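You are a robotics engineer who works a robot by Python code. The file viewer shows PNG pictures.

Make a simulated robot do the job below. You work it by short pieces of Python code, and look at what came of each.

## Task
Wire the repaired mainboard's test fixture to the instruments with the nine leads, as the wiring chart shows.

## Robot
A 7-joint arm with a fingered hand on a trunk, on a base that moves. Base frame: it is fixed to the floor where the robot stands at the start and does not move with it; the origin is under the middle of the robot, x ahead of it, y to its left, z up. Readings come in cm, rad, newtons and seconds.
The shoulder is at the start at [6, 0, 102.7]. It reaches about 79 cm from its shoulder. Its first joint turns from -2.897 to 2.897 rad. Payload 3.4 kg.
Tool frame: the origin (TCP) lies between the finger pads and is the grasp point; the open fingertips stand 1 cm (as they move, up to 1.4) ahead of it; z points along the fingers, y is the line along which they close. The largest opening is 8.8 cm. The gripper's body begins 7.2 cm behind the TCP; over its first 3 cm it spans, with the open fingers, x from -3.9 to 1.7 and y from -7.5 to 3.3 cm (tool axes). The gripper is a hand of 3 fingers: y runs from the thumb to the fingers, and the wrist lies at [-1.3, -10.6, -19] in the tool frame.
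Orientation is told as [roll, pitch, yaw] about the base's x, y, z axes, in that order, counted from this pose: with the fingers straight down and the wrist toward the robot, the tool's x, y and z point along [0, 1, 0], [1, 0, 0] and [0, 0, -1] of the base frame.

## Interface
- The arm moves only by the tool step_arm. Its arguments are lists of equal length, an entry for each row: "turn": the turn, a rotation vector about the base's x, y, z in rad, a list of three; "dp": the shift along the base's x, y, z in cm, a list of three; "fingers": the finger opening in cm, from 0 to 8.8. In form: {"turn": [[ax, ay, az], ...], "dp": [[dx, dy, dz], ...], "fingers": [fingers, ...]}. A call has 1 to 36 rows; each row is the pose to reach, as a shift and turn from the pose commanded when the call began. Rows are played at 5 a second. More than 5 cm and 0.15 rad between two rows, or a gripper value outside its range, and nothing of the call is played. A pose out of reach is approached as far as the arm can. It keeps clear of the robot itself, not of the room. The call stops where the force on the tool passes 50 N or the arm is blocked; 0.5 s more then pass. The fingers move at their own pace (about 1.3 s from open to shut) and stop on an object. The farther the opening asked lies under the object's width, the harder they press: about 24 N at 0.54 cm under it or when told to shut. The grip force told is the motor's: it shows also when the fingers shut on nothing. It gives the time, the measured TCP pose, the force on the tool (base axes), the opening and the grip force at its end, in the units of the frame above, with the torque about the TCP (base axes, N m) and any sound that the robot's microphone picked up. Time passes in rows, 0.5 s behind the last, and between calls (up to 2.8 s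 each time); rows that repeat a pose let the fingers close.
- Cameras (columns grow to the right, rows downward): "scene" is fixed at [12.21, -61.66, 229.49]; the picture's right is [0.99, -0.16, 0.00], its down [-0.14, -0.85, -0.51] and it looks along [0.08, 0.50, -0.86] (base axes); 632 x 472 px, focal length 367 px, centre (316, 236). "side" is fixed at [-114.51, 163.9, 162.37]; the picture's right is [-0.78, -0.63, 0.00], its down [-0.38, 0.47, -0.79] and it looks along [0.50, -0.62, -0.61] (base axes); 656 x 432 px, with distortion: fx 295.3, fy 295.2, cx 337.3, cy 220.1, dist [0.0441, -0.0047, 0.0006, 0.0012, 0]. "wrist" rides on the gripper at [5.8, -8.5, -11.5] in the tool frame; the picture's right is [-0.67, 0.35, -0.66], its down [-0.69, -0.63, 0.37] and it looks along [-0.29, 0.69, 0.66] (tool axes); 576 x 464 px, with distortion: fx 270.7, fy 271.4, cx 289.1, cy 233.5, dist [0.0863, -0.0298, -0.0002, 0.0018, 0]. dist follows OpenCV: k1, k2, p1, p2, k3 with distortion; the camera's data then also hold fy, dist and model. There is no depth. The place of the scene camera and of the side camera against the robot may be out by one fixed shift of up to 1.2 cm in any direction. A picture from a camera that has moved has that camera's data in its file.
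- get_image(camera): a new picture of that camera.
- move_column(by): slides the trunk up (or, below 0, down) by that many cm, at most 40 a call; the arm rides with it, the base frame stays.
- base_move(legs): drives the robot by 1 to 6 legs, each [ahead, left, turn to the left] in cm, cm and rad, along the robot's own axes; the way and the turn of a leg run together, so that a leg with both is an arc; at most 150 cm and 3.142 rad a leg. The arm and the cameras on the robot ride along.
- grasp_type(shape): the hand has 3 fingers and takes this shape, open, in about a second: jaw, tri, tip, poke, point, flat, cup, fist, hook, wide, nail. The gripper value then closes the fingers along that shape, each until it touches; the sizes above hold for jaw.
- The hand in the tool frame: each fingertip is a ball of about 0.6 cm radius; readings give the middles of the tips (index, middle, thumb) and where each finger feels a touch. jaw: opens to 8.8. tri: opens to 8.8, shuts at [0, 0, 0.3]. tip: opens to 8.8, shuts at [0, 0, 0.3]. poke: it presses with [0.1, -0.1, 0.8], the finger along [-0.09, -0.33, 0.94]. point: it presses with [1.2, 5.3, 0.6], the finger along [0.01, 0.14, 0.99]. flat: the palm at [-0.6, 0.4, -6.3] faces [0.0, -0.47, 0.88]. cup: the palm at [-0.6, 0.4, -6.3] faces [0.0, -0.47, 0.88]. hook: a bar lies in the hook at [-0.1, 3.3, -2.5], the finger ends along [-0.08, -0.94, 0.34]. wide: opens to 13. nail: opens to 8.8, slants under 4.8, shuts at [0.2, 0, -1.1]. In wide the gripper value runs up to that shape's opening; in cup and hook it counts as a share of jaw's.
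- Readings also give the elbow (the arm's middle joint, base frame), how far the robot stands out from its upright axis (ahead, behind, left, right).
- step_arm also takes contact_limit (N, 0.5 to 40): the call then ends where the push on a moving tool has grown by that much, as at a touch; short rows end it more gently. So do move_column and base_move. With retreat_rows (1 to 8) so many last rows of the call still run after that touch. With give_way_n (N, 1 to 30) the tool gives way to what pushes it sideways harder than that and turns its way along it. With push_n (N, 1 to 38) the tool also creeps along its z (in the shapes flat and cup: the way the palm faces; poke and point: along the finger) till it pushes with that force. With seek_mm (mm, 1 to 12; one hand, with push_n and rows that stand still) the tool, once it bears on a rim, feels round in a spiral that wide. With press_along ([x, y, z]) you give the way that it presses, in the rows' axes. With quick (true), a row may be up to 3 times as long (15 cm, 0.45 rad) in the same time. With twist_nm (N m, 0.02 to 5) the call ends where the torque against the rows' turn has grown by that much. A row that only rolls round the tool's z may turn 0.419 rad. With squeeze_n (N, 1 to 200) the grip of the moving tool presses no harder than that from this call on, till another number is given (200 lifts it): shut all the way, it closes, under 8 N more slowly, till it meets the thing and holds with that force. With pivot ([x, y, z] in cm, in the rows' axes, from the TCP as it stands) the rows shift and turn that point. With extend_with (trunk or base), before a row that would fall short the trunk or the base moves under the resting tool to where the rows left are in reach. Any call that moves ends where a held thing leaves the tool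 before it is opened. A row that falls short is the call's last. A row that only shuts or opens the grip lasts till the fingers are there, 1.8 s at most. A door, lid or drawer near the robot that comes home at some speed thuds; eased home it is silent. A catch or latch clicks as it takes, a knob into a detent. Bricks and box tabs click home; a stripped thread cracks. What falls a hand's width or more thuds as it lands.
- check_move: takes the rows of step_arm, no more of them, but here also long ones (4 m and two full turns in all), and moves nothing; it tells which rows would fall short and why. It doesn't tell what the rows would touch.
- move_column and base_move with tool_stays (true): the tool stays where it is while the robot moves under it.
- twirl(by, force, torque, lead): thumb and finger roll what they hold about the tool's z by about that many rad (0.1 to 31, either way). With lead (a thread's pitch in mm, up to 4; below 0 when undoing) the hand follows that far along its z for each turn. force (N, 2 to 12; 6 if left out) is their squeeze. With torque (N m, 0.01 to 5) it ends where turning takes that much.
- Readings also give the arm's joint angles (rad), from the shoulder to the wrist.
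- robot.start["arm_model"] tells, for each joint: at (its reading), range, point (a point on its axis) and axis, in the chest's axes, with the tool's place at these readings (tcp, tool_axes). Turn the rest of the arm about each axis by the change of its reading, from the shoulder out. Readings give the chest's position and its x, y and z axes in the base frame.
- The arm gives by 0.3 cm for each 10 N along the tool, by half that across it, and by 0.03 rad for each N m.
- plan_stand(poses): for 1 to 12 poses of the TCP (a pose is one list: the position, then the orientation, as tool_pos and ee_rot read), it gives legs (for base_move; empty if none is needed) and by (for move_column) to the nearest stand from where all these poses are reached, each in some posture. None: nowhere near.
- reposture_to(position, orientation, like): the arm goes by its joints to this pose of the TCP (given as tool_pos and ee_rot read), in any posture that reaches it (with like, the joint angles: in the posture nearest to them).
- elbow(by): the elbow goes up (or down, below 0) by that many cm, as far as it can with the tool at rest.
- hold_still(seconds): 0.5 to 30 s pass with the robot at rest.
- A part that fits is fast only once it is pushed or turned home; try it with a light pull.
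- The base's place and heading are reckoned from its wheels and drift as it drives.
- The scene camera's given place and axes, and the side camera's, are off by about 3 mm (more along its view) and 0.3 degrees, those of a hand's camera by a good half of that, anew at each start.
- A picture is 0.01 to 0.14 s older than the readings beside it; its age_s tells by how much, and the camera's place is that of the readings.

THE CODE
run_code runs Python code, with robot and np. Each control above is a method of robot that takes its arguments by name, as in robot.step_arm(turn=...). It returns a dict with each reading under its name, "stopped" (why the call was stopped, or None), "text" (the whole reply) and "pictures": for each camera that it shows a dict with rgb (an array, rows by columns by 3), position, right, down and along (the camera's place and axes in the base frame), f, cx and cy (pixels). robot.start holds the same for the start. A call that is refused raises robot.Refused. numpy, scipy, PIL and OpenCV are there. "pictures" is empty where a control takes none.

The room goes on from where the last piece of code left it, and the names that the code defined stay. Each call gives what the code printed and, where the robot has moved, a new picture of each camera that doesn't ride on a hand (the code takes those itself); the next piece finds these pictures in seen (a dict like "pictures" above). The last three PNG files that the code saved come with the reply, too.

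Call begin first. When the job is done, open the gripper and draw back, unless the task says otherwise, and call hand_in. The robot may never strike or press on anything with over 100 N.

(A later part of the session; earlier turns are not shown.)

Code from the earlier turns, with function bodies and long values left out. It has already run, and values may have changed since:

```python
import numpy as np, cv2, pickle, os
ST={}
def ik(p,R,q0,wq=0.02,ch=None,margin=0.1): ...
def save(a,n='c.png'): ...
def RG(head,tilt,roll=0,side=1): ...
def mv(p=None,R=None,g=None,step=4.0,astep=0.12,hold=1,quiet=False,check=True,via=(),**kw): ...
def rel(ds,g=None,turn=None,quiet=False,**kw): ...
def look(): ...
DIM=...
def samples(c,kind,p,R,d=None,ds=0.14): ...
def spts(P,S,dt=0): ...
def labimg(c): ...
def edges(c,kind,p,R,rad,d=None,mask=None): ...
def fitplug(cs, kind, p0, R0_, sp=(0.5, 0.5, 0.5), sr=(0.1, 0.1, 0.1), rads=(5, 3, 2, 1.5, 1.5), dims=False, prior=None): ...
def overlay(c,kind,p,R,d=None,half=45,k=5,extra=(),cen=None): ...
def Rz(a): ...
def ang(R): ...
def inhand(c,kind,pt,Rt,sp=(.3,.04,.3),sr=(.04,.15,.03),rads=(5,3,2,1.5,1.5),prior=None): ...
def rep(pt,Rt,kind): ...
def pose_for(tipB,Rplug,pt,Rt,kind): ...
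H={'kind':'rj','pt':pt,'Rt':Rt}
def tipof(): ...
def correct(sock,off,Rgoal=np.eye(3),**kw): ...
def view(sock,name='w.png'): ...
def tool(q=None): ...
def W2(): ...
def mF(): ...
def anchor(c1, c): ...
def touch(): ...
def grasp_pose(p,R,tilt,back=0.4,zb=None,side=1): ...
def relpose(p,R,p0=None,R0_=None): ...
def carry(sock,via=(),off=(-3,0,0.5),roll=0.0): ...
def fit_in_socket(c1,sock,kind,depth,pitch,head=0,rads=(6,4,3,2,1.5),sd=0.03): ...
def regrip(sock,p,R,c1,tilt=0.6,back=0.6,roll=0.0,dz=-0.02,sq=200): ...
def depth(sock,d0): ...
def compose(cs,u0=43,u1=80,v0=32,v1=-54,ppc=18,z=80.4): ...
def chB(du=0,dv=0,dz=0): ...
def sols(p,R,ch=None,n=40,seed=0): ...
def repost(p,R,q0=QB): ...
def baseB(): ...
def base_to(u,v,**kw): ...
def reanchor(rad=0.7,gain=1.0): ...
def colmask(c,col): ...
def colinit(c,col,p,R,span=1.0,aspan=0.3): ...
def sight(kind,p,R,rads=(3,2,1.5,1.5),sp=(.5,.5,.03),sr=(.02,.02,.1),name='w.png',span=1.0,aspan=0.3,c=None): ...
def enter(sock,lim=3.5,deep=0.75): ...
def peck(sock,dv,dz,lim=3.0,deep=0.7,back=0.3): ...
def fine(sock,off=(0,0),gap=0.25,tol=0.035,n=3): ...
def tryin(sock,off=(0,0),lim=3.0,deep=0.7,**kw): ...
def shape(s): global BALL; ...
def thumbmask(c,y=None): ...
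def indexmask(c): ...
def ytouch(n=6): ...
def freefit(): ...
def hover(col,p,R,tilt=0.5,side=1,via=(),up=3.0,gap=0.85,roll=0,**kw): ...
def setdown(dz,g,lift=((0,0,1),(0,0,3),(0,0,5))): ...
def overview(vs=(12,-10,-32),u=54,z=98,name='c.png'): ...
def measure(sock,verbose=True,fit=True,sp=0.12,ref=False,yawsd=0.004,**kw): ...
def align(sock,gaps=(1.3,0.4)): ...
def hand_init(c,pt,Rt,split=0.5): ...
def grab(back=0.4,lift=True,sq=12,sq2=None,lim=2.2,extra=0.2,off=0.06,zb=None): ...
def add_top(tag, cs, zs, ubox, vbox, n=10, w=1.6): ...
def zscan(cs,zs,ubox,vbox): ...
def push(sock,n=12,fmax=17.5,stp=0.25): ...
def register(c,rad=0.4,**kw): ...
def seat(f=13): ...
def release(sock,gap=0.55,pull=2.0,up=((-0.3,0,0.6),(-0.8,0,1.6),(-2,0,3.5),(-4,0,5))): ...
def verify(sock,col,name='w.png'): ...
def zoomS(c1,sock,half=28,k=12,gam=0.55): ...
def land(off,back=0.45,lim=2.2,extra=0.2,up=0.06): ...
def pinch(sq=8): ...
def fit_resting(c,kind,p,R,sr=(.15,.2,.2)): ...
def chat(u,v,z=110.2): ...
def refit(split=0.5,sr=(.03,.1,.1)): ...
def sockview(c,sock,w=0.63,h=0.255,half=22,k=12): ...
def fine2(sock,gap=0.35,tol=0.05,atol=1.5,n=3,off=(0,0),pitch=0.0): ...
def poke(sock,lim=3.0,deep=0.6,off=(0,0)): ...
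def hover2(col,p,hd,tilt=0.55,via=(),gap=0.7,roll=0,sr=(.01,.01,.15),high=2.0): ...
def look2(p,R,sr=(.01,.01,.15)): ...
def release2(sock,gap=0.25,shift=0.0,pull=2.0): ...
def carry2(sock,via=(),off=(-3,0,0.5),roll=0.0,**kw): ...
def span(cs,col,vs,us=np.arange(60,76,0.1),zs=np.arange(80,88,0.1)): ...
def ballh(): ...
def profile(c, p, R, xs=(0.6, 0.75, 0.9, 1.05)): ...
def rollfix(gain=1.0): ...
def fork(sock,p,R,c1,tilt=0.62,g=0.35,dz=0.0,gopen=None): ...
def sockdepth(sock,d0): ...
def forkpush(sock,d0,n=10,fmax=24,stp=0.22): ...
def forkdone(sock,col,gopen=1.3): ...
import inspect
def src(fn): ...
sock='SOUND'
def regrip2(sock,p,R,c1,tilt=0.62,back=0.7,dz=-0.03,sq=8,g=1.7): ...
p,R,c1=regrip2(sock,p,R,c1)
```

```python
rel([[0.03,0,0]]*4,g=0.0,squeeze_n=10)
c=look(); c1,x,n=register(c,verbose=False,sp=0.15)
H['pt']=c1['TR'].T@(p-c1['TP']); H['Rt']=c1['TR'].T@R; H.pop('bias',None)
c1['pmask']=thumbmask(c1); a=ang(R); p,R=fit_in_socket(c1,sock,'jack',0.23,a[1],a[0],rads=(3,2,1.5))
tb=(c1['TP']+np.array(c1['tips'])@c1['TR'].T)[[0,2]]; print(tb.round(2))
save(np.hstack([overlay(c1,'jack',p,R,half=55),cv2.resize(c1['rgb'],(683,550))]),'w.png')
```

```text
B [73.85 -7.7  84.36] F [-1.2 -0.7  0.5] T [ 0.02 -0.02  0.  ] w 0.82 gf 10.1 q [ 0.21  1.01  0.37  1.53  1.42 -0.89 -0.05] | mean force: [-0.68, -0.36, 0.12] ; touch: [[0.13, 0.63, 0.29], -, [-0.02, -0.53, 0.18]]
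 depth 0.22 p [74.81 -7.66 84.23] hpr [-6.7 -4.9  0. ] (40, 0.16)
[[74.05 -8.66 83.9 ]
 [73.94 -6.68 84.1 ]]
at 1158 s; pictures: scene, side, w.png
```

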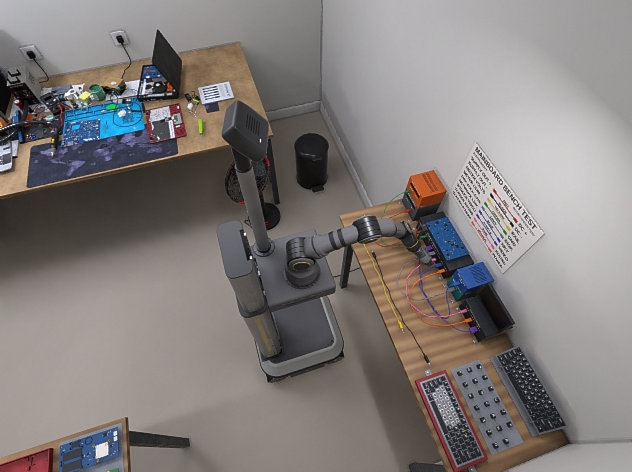

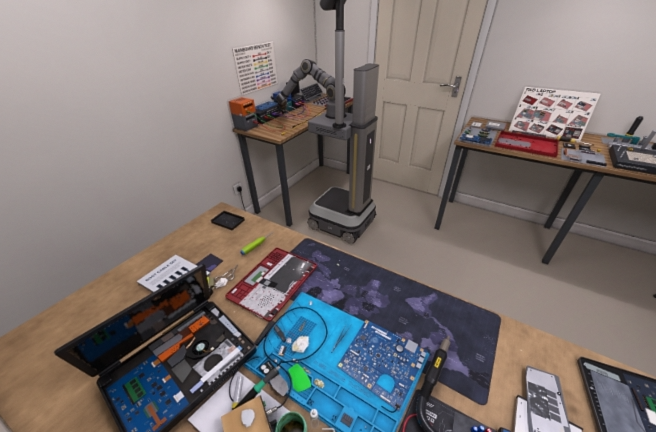

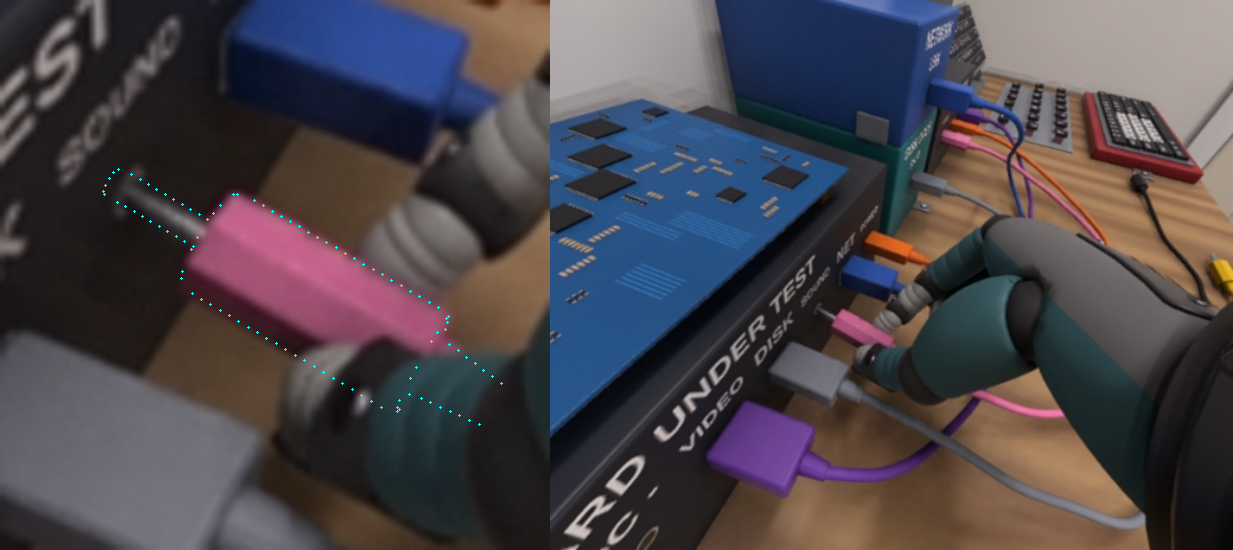

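```python
rel([[0.03,-0.08,0.07],[0.06,-0.16,0.14],[0.1,-0.24,0.21],[0.14,-0.3,0.27],[0.14,-0.3,0.27],[0.14,-0.3,0.27]],contact_limit=4)
d0=sockdepth(sock,0.33)
for i in range(3):
    f=mF(); lat=np.clip(f[1:]*0.02,-0.06,0.06)*(np.abs(f[1:])>1.0)
    r=rel([[0.1,lat[0],lat[1]]]+[[0.2,lat[0],lat[1]]]*3,contact_limit=8,squeeze_n=10 if d0<0.33 else 16)
    d0=sockdepth(sock,d0+0.05)
    if -mF()[0]>7: break
c1=H['c']; print((c1['TP']+np.array(c1['tips'])@c1['TR'].T)[[0,2]].round(2))
save(np.hstack([overlay(H['c'],'jack',H['p'],H['R'],half=55),cv2.resize(H['c']['rgb'],(683,550))]),'w.png')
```

```text
B [73.94 -8.02 84.62] F [-1.6 -0.9  0.3] T [-0.02  0.    0.03] w 0.81 gf 9.9 q [ 0.22  1.    0.37  1.52  1.43 -0.89 -0.07] | mean force: [-2.04, -0.49, -0.58] ; touch: [[0.03, 0.75, 0.3], -, [-0.03, -0.61, 0.2]]
 depth 0.29 p [74.85 -7.95 84.44] hpr [-0.1 -0.3 -0.1] (40, 0.24)
 B [74.11 -8.07 84.58] F [-4.1 -0.1 -0.2] T [ 0.04 -0.01  0.  ] w 0.81 gf 10.3 q [ 0.22  1.    0.37  1.52  1.43 -0.89 -0.07] | mean force: [-3.81, -0.73, -0.24] ; touch: [[-0.04, 0.68, 0.32], -, [-0.12, -0.66, 0.19]]
 depth 0.38 p [74.95 -7.88 84.46] hpr [-1.8  0.1 -0. ] (38, 0.18)
 B [74.23 -8.03 84.61] F [-3.5 -0.1 -0.6] T [ 0.03  0.03 -0.02] w 0.74 gf 16.3 q [ 0.22  1.01  0.37  1.5   1.44 -0.89 -0.08] | mean force: [-3.45, -0.5, -0.59] ; touch: [[0.08, 0.69, 0.26], -, [-0.02, -0.61, 0.14]]
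 depth 0.66 p [75.23 -7.91 84.47] hpr [-1.3  0.6 -0.1] (39, 0.24)
 B [74.45 -7.94 84.67] F [-6.9  0.3 -0.2] T [-0.02  0.02 -0.04] w 0.75 gf 16.4 q [ 0.22  1.01  0.37  1.5   1.44 -0.89 -0.09] | mean force: [-6.54, -1.75, -0.21] ; touch: [[0.16, 0.8, 0.3], -, [-0.13, -0.56, 0.17]]
 depth 0.7 p [75.27 -7.96 84.47] hpr [-0.1  0.4 -0.1] (41, 0.31)
[[74.67 -8.97 84.38]
 [74.53 -7.   84.38]]
at 1162 s; pictures: scene, side, w.png
```

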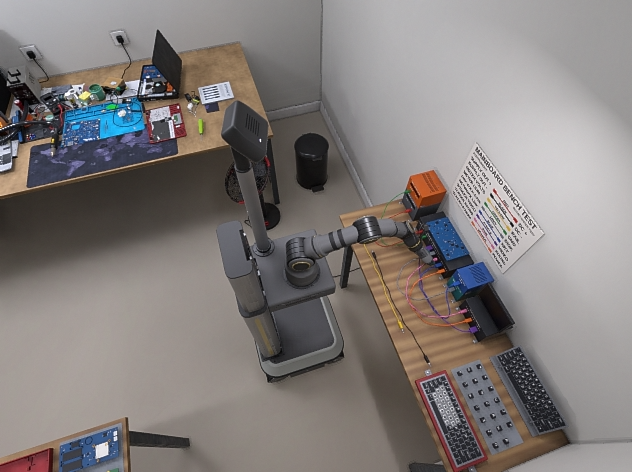

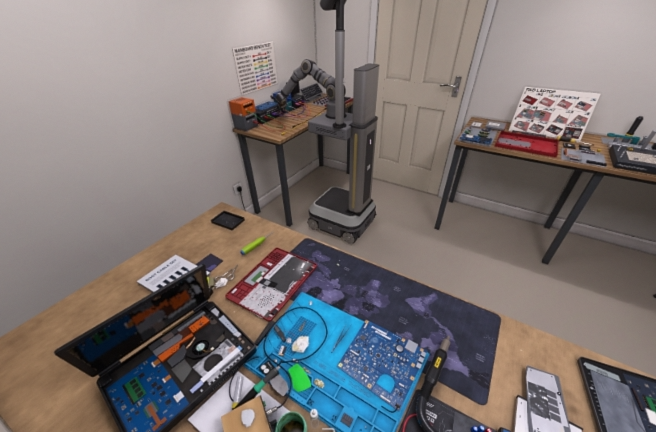

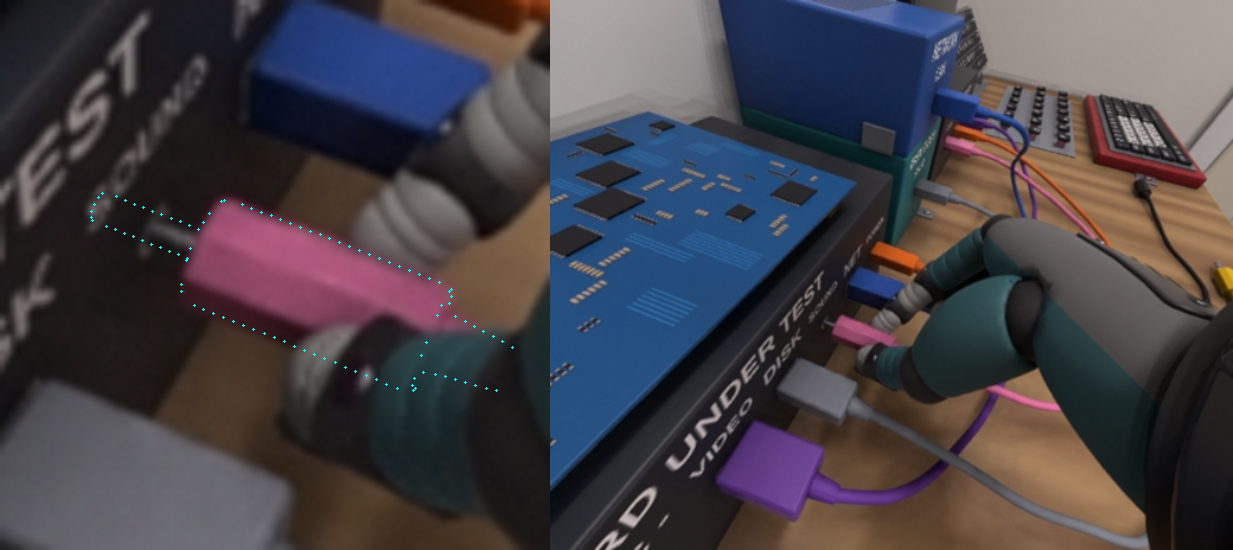

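```python
rel([[0,0.03,0]]*3,g=0.0,squeeze_n=200,quiet=True)
def sidepush(sock,d0,n=6,fmax=14.5,stp=0.2):
    sn=False
    for i in range(n):
        f=mF(); lat=np.clip(f[1:]*0.02,-0.06,0.06)*(np.abs(f[1:])>1.0)
        r=rel([[stp/2,lat[0],lat[1]]]+[[stp,lat[0],lat[1]]]*3,contact_limit=8,quiet=True)
        sn|='heard' in r['text']
        print(' F',mF().round(1),r.get('touch'),r['gripper_width'],r['gripper_force'],r.get('heard'),r['stopped'] or '',end='')
        d0=sockdepth(sock,DIM[H['kind']][3] if sn else d0+0.05)
        if sn or r['stopped'] or -mF()[0]>fmax: break
    c1=H['c']; print((c1['TP']+np.array(c1['tips'])@c1['TR'].T)[[0,2]].round(2))
    save(np.hstack([overlay(H['c'],H['kind'],H['p'],H['R'],half=55),cv2.resize(H['c']['rgb'],(683,550))]),'w.png')
    return sn,d0
sn,d0=sidepush(sock,d0)
```

```text
F [-8.7 -0.3 -0.6] [[-0.04, 0.72, 0.3], None, [-0.12, -0.59, 0.24]] 0.64 24.1 None  depth 0.86 p [75.43 -7.96 84.48] hpr [ 0.1  0.7 -0.1] (39, 0.27)
 F [-11.4   0.8  -0.2] [[-0.02, 0.68, 0.33], None, [-0.04, -0.67, 0.16]] 0.61 23.8 None  depth 0.91 p [75.48 -7.97 84.5 ] hpr [ 0.2  1.5 -0.1] (37, 0.26)
 F [-13.4   0.5   0.5] [[0.04, 0.59, 0.32], None, [-0.1, -0.6, 0.18]] 0.6 23.9 None  depth 0.94 p [75.51 -7.96 84.5 ] hpr [-0.2  1.3 -0.1] (38, 0.2)
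 F [-10.8   0.9   0.6] [[-0.03, 0.75, 0.29], None, [-0.01, -0.51, 0.23]] 0.6 24.4 snap  depth 1.34 p [75.91 -7.94 84.46] hpr [-0.9  0.4 -0.1] (34, 0.15)
[[75.3  -8.96 84.34]
 [75.24 -7.05 84.4 ]]
at 1167 s; pictures: scene, side, w.png
```

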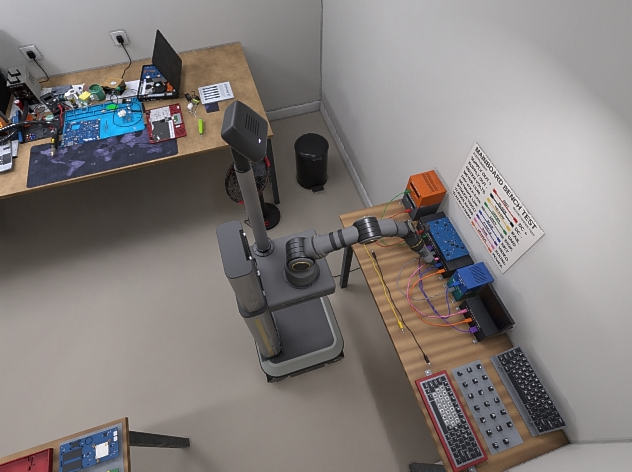

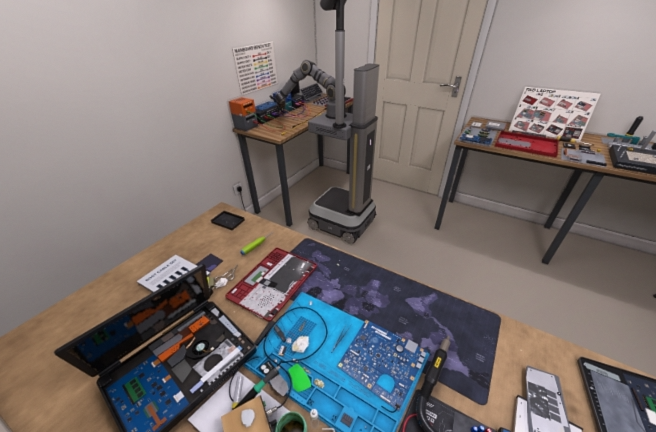

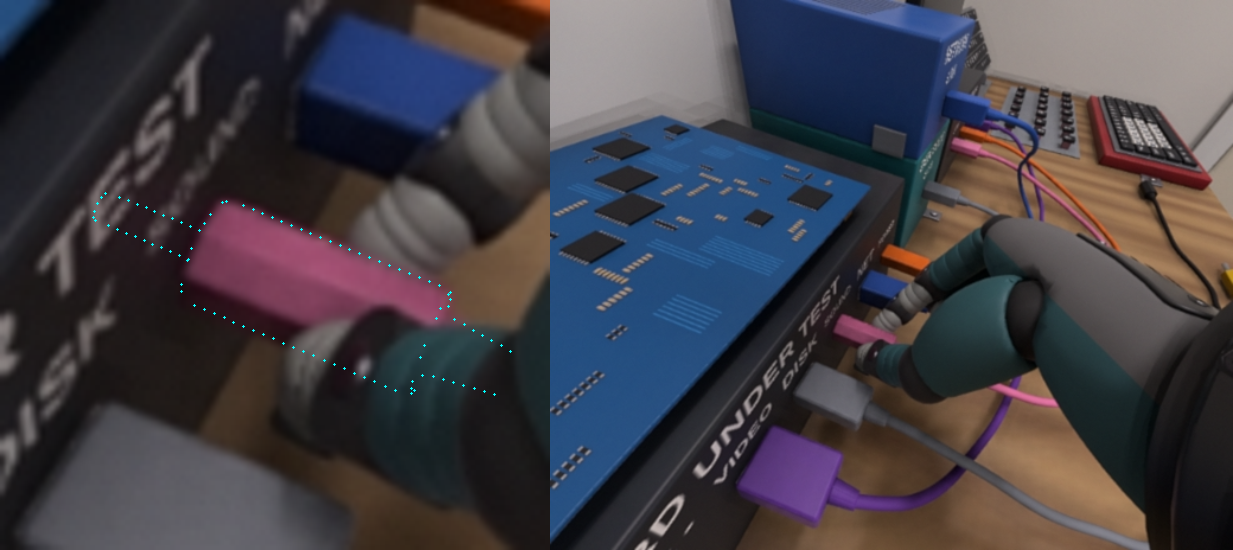

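```python
release2(sock,gap=0.2)
verify(sock,'pink');
```

```text
pull test [ 2.2  1.8 -0.2] None
 B [74.77 -7.94 84.76] F [0.3 0.4 0.5] T [ 0.01 -0.   -0.02] w 1.32 gf 3.1 q [ 0.21  1.02  0.37  1.48  1.44 -0.89 -0.1 ] | touch: [[0.03, 0.54, 0.32], -, [0.12, -0.72, 0.21]]
 B [74.36 -7.78 85.77] F [-0.4 -0.7  1. ] T [-0.02  0.    0.02] w 1.38 gf 0.1 q [ 0.22  0.98  0.38  1.52  1.46 -0.89 -0.1 ] | stopped in row 4: the held thing left the tool; the commanded pose is now the measured one
register n 14 d [-0.003 -0.12  -0.045] mrad [1.2 0.5 0.9]
 gap to the front -0.03 (20, 0.21)
at 1173 s; pictures: scene, side, w.png
```

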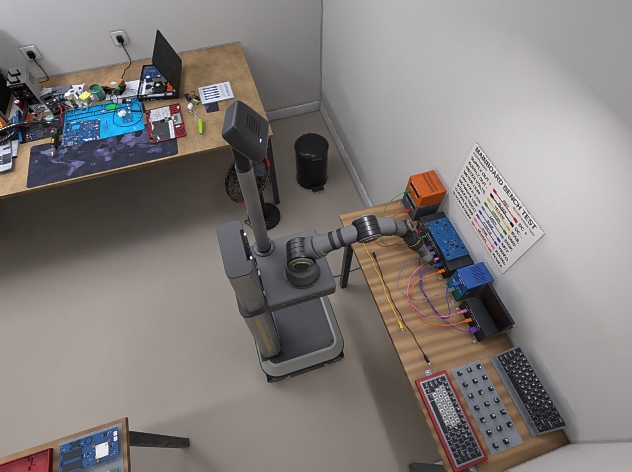

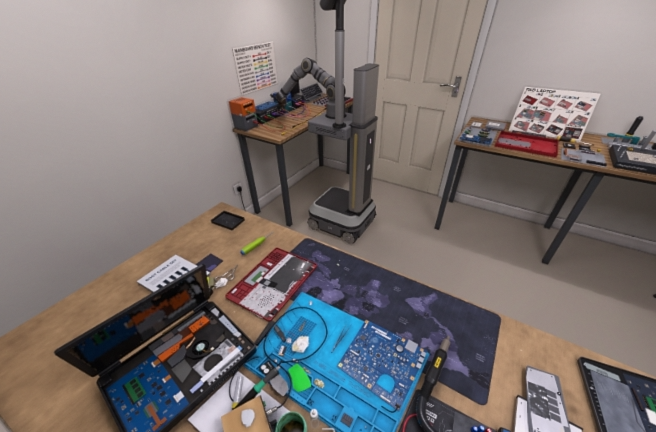

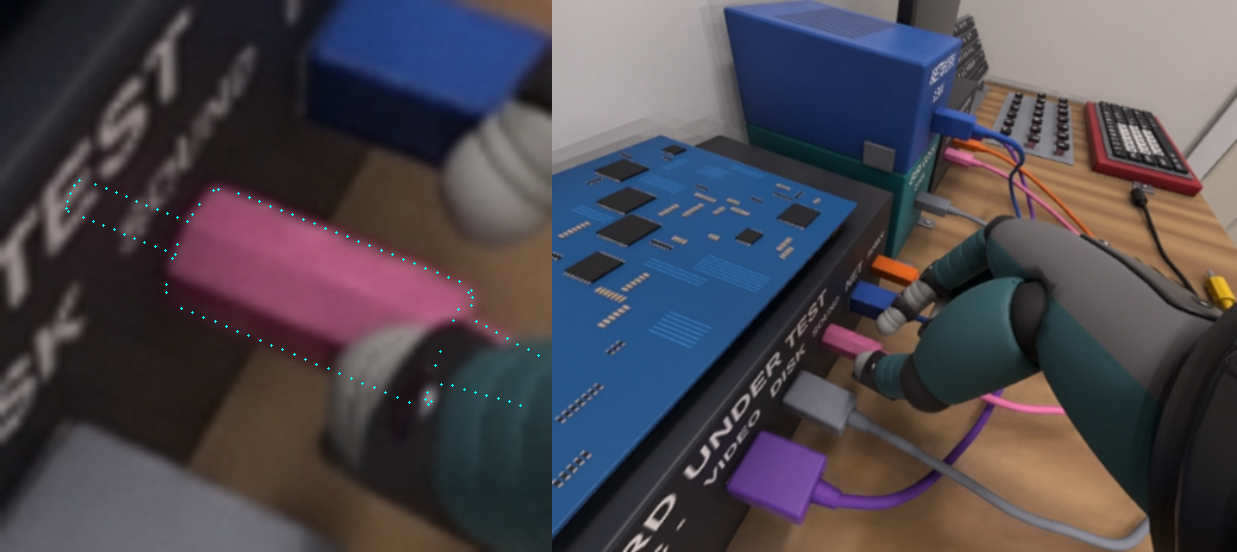

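```python
rel([(-0.5,0,1),(-1.5,0,3),(-3,0,5),(-5,0,7)],quiet=True)
mv(np.array([55,-2,100.0]),RG(0.0,0.5),g=1.9,hold=2)
c=look(); save(cv2.resize(c['rgb'],None,fx=2,fy=2),'w.png')
s=robot.get_image(camera='scene')['pictures']['scene']['rgb']
save(cv2.resize(s[160:400,320:540],None,fx=4,fy=4,interpolation=cv2.INTER_CUBIC),'v.png')
```

```text
B [54.86 -1.98 99.92] F [-0.4 -0.   0.2] T [-0.01 -0.04  0.02] w 1.97 gf 0.1 q [ 0.31  0.05  0.62  2.31  2.03 -0.92 -0.32] | mean force: [-1.55, -0.39, 0.26]
at 1176 s; pictures: scene, side, w.png, v.png
```

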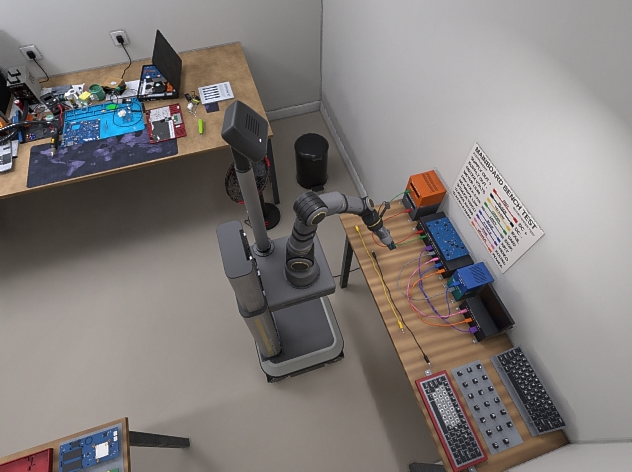

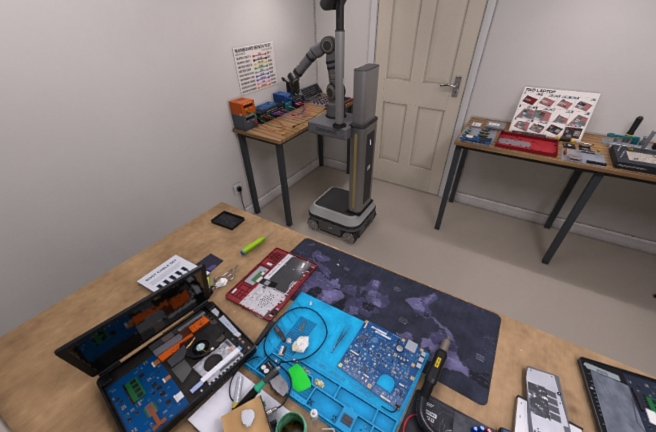

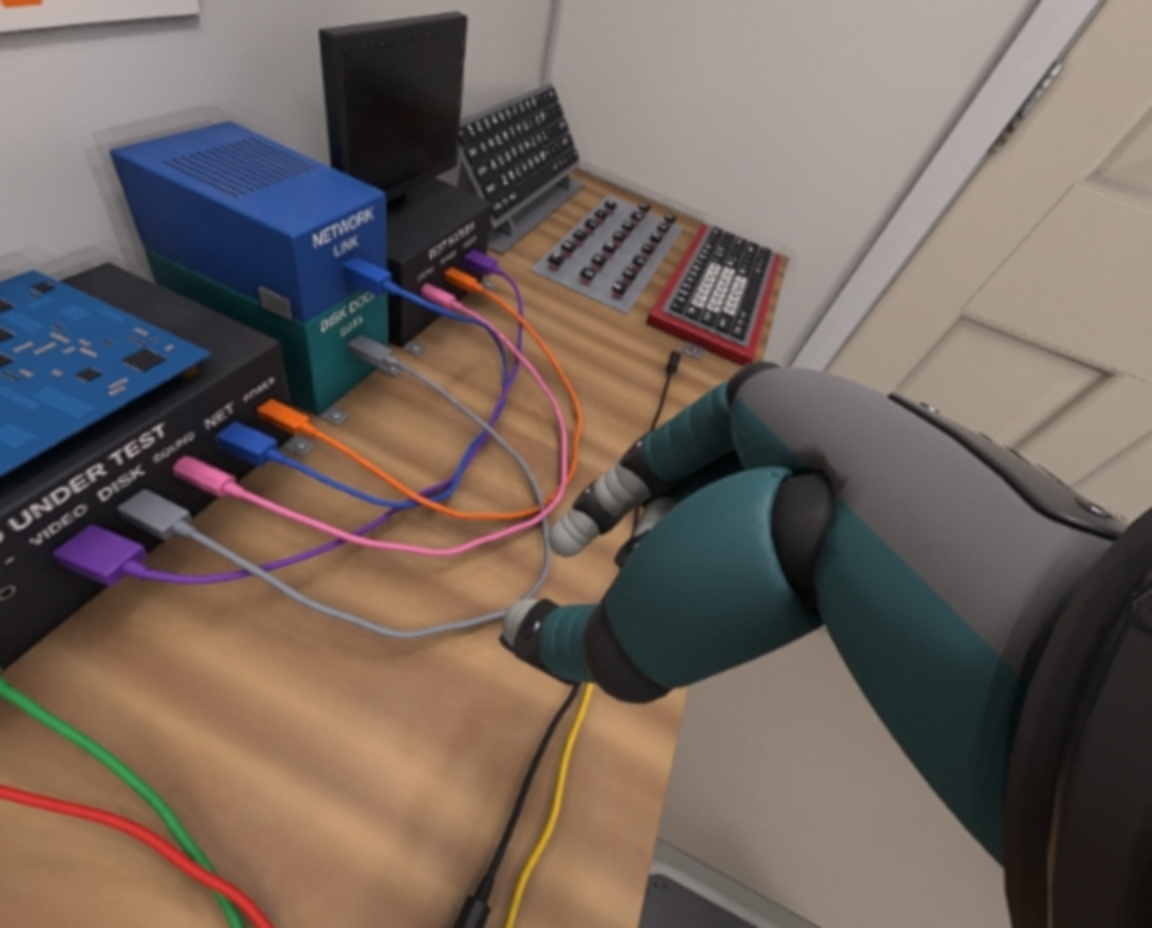

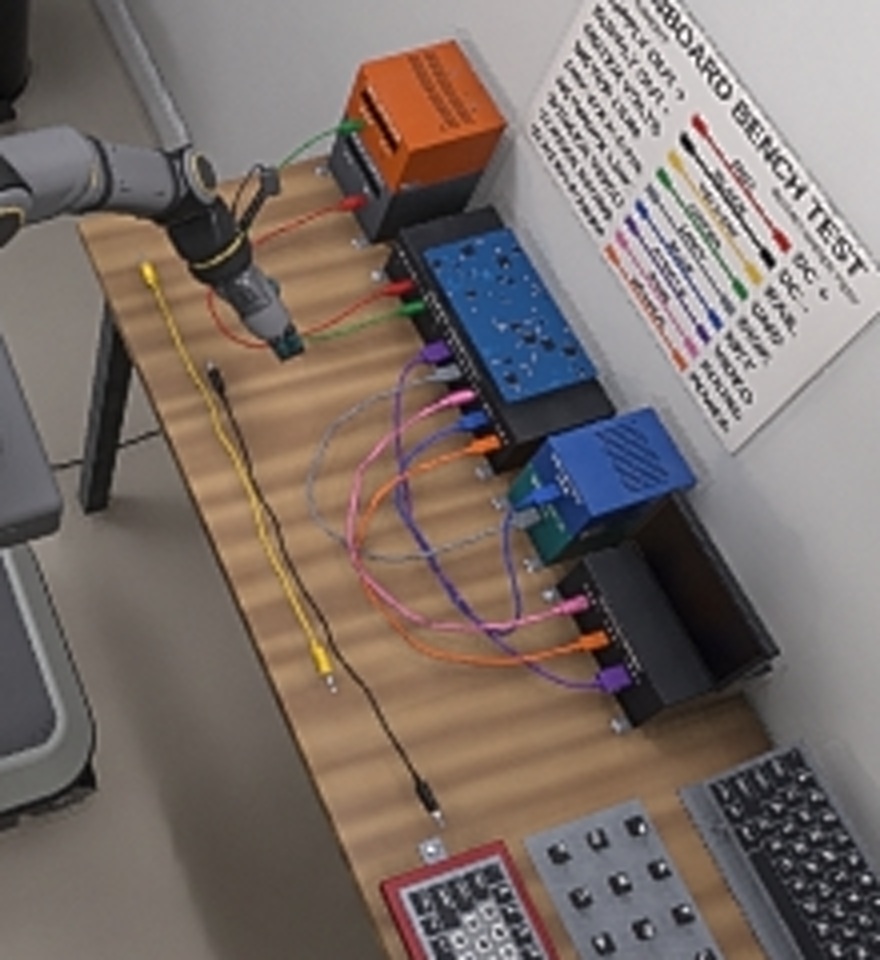

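```python
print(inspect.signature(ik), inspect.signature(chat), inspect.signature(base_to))
q0=np.array(ST['r']['joints']) if 'joints' in ST['r'] else None
print([k for k in ST['r'].keys()])
pg,Rg=grasp_pose(np.array([52.3,4.1,80.6]),Rz(np.pi/2),0.64,0.6,None,1)
for st in [(10,8),(10,10),(12,10),(14,10),(12,12),(14,12),(16,12)]:
    print(st, ik(pg,Rg,np.array([0.96,1.02,0.74,2.21,-0.8,-0.3,0.37]),ch=chat(*st)), ik(np.array([75.2,24.64,84.7]),RG(0,0.66),np.array([0.4,0.7,0.4,1.8,1.9,-1.0,-0.2]),ch=chat(*st)))
```

```text
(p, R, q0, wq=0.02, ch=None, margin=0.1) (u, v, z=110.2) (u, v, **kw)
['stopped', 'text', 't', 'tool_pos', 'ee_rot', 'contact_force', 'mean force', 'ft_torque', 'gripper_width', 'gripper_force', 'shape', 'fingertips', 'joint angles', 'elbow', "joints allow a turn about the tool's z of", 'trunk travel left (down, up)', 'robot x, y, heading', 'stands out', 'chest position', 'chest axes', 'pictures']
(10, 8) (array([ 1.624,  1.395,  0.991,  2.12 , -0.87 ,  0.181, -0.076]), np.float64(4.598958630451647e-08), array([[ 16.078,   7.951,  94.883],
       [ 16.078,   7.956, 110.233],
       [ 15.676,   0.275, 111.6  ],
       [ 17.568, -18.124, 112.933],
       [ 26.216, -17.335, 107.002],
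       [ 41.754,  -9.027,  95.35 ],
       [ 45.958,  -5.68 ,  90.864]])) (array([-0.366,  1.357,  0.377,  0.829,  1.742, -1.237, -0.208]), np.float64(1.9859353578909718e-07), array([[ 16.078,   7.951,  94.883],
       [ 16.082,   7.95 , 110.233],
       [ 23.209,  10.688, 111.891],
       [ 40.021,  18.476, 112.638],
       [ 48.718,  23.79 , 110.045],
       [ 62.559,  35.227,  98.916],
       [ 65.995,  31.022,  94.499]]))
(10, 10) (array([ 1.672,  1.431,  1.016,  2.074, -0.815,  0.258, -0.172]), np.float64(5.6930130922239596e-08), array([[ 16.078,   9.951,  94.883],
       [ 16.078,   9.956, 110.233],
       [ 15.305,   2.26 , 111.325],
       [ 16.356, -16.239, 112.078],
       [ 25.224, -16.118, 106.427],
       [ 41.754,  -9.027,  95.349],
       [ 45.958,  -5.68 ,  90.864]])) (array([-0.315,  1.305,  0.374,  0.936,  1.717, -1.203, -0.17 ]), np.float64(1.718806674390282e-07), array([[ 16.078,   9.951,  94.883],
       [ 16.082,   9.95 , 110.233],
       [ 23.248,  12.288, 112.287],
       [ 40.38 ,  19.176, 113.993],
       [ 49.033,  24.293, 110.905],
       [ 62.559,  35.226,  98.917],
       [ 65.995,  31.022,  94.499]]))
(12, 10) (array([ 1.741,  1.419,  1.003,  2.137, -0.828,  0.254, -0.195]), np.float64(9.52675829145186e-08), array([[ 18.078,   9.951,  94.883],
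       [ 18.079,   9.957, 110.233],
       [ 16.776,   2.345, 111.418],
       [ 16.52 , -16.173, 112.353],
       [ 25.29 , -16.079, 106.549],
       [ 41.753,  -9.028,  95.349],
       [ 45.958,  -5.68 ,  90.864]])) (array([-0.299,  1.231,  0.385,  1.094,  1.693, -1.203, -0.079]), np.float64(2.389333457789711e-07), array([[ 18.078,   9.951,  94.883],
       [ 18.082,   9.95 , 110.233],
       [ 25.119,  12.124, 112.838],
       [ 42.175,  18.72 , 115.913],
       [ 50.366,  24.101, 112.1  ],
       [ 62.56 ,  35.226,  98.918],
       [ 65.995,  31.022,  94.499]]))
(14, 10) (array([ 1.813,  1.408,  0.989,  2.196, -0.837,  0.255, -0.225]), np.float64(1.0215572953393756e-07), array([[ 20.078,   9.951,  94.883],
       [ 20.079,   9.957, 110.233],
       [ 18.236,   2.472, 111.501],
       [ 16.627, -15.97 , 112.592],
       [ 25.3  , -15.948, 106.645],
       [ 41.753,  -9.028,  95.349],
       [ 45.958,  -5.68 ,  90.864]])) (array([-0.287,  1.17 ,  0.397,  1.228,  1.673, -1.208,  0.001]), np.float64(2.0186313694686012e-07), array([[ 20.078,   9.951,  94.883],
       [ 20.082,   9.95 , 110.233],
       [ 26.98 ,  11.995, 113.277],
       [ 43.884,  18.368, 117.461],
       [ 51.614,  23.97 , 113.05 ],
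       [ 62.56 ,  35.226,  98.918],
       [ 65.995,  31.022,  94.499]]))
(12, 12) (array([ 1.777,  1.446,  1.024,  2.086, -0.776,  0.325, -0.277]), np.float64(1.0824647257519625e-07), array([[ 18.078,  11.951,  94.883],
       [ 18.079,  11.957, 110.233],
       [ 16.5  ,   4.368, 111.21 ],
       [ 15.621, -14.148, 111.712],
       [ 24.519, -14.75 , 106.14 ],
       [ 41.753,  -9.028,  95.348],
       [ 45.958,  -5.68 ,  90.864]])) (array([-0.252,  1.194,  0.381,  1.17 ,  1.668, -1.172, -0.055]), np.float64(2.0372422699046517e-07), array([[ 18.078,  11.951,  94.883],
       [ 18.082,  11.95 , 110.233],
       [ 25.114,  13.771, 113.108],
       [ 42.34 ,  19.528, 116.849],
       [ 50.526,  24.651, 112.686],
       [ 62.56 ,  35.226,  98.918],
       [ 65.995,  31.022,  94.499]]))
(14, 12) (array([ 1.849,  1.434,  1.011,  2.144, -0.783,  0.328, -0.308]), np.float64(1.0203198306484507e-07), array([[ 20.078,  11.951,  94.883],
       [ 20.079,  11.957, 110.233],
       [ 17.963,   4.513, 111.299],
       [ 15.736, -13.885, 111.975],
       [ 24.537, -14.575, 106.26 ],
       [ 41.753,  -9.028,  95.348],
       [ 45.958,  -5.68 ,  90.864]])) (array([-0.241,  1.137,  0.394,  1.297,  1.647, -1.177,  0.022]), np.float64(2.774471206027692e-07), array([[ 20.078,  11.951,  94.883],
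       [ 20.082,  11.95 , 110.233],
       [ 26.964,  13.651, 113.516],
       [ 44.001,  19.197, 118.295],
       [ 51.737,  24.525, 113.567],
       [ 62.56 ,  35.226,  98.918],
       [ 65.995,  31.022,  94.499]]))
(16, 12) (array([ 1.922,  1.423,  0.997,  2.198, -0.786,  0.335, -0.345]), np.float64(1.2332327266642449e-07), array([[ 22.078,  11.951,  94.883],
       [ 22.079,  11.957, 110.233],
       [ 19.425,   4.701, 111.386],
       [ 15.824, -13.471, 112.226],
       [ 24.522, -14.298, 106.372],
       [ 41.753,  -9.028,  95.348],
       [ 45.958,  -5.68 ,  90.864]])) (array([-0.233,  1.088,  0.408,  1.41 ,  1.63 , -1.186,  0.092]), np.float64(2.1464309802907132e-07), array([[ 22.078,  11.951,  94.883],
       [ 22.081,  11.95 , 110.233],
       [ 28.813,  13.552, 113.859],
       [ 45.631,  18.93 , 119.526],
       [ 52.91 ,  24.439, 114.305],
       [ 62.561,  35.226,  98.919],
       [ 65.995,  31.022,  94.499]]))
at 1176 s; pictures: none, as the robot has not moved
```

```python
mv(np.array([58,5,98.0]),RG(0.5,0.6),hold=1)
base_to(14,10,tool_stays=True)
print(baseB())
mv(np.array([58,8,95.0]),RG(np.radians(60),0.62),hold=3)
reanchor()
c=look(); save(cv2.resize(c['rgb'],None,fx=2,fy=2),'w.png')
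```

```text
B [58.11  5.11 98.21] F [ 0.4  0.4 -0.1] T [ 0.    0.02 -0.02] w 1.97 gf 0.1 q [ 0.28  0.09  0.62  2.4   1.52 -0.59 -0.13] | 
 B [58.19  4.83 98.1 ] F [-0.8 -0.6  0.7] T [-0.03  0.02 -0.03] w 1.97 gf 0.0 q [ 0.46 -0.08  0.39  2.56  1.02 -0.3   0.12] | 
 base (array([14.111,  9.888]), np.float64(0.004187796921007847))
(array([14.111,  9.888]), np.float64(0.004187796921007847))
Traceback (most recent call last):
  File "code208", line 4, in <module>
    mv(np.array([58,8,95.0]),RG(np.radians(60),0.62),hold=3)
    ~~^^^^^^^^^^^^^^^^^^^^^^^^^^^^^^^^^^^^^^^^^^^^^^^^^^^^^^
Halt: would fall short: row 1, 2, 3 (row 1: joint 4 at its end (1 is at the shoulder); short by 0.5 cm and 0.052 rad; another posture of the arm reaches the last pose; with extend_with the robot looks for a place from which the rows are in reach)
fingertips at the last pose, as now bent (base frame): [[57.8, 16.0, 94.8], [55.0, 13.8, 97.9], [54.9, 17.1, 94.8]]
at 1180 s; pictures: scene, side
```

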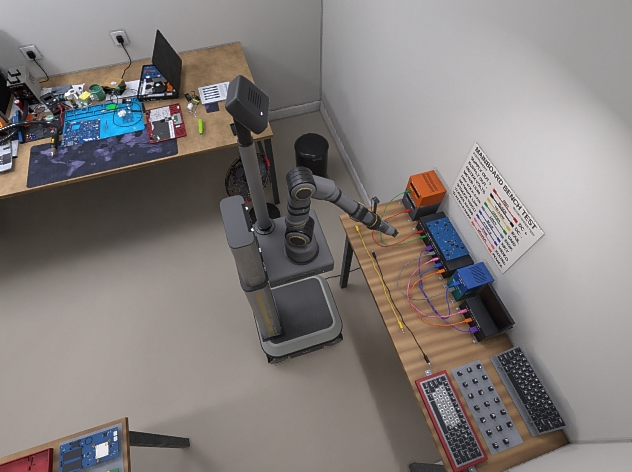

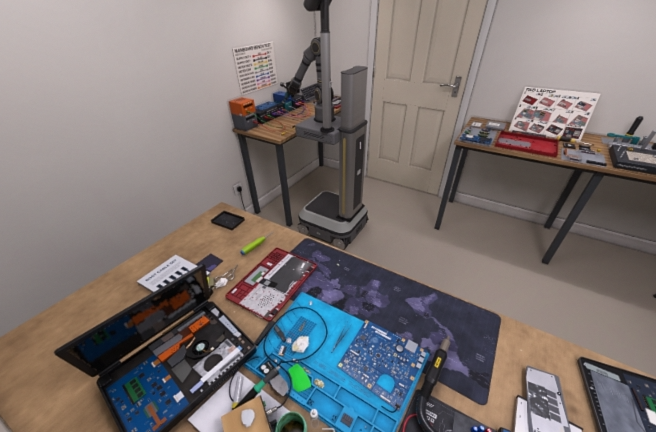

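```python
mv(np.array([62,3,92.0]),RG(np.radians(50),0.62),hold=3,via=[(np.array([62,4,95.0]),RG(0.55,0.62))])
reanchor()
c=look(); cA=c; save(cv2.resize(c['rgb'],None,fx=2,fy=2),'w.png')
```

```text
B [62.11  3.13 91.93] F [1.  0.2 0.5] T [-0.01  0.03 -0.03] w 1.97 gf 0.0 q [ 0.88  0.37  0.55  2.37 -0.31 -0.38  0.8 ] | mean force: [0.17, 0.37, -0.09]
register n 39 d [ 0.011  0.02  -0.013] mrad [0.5 2.7 0. ]
at 1182 s; pictures: scene, side, w.png
```

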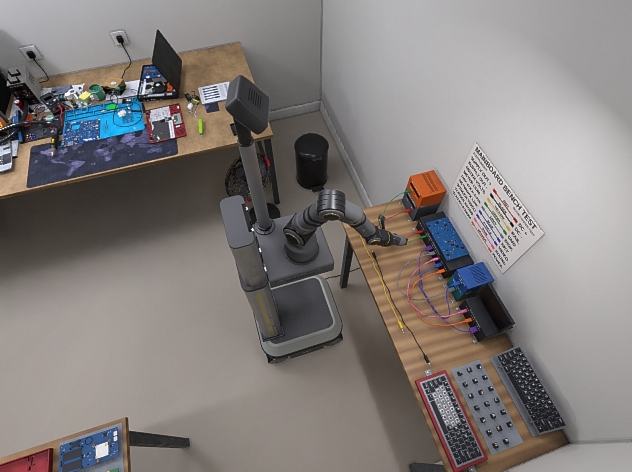

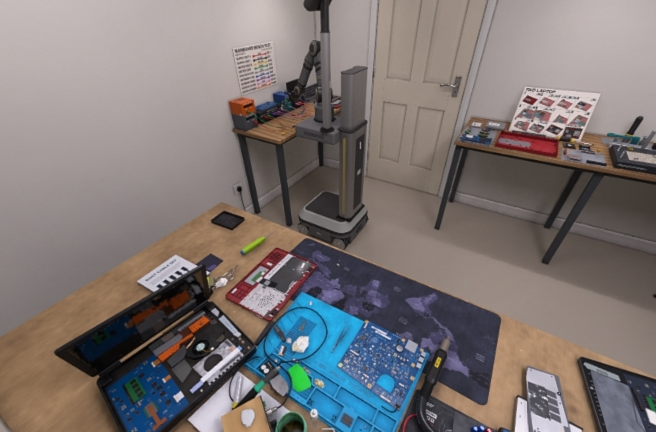

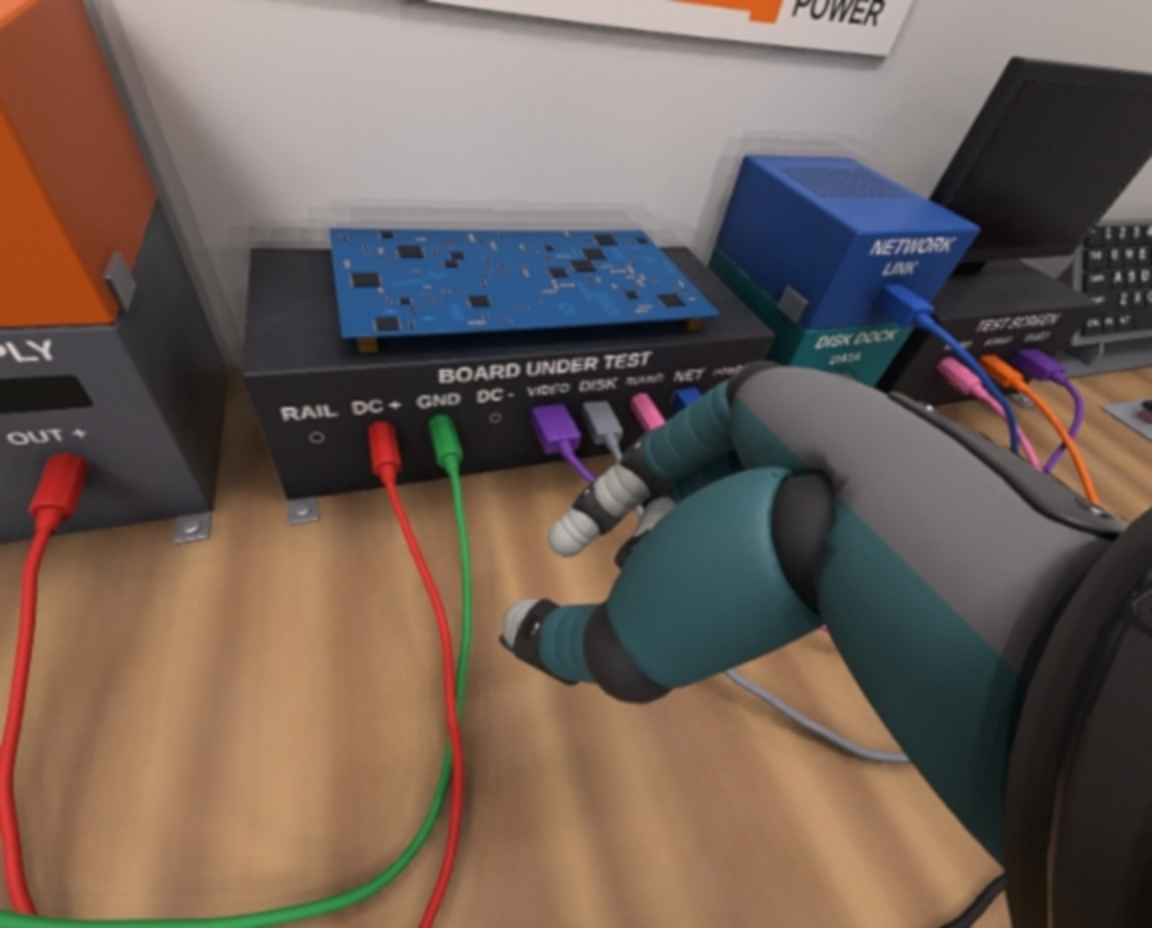

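```python
hover2('black',[52.3,4.1],np.radians(90),tilt=0.64,via=[(np.array([58,2,88.0]),RG(np.radians(75),0.64))],gap=0.7)
cB=H['c']; save(cv2.resize(cB['rgb'],None,fx=2,fy=2),'v.png')
```

```text
B [52.31  1.95 83.98] F [-0.6 -0.2 -0.5] T [-0.01 -0.01  0.01] w 1.97 gf 0.0 q [ 1.38  0.82  0.62  2.22 -2.02 -0.5   1.37] | mean force: [-0.08, 0.0, -0.43]
 plug [52.32  4.08 80.62] [87.8 -0.  -0. ] (46, 0.13)
at 1185 s; pictures: scene, side, w.png, v.png
```

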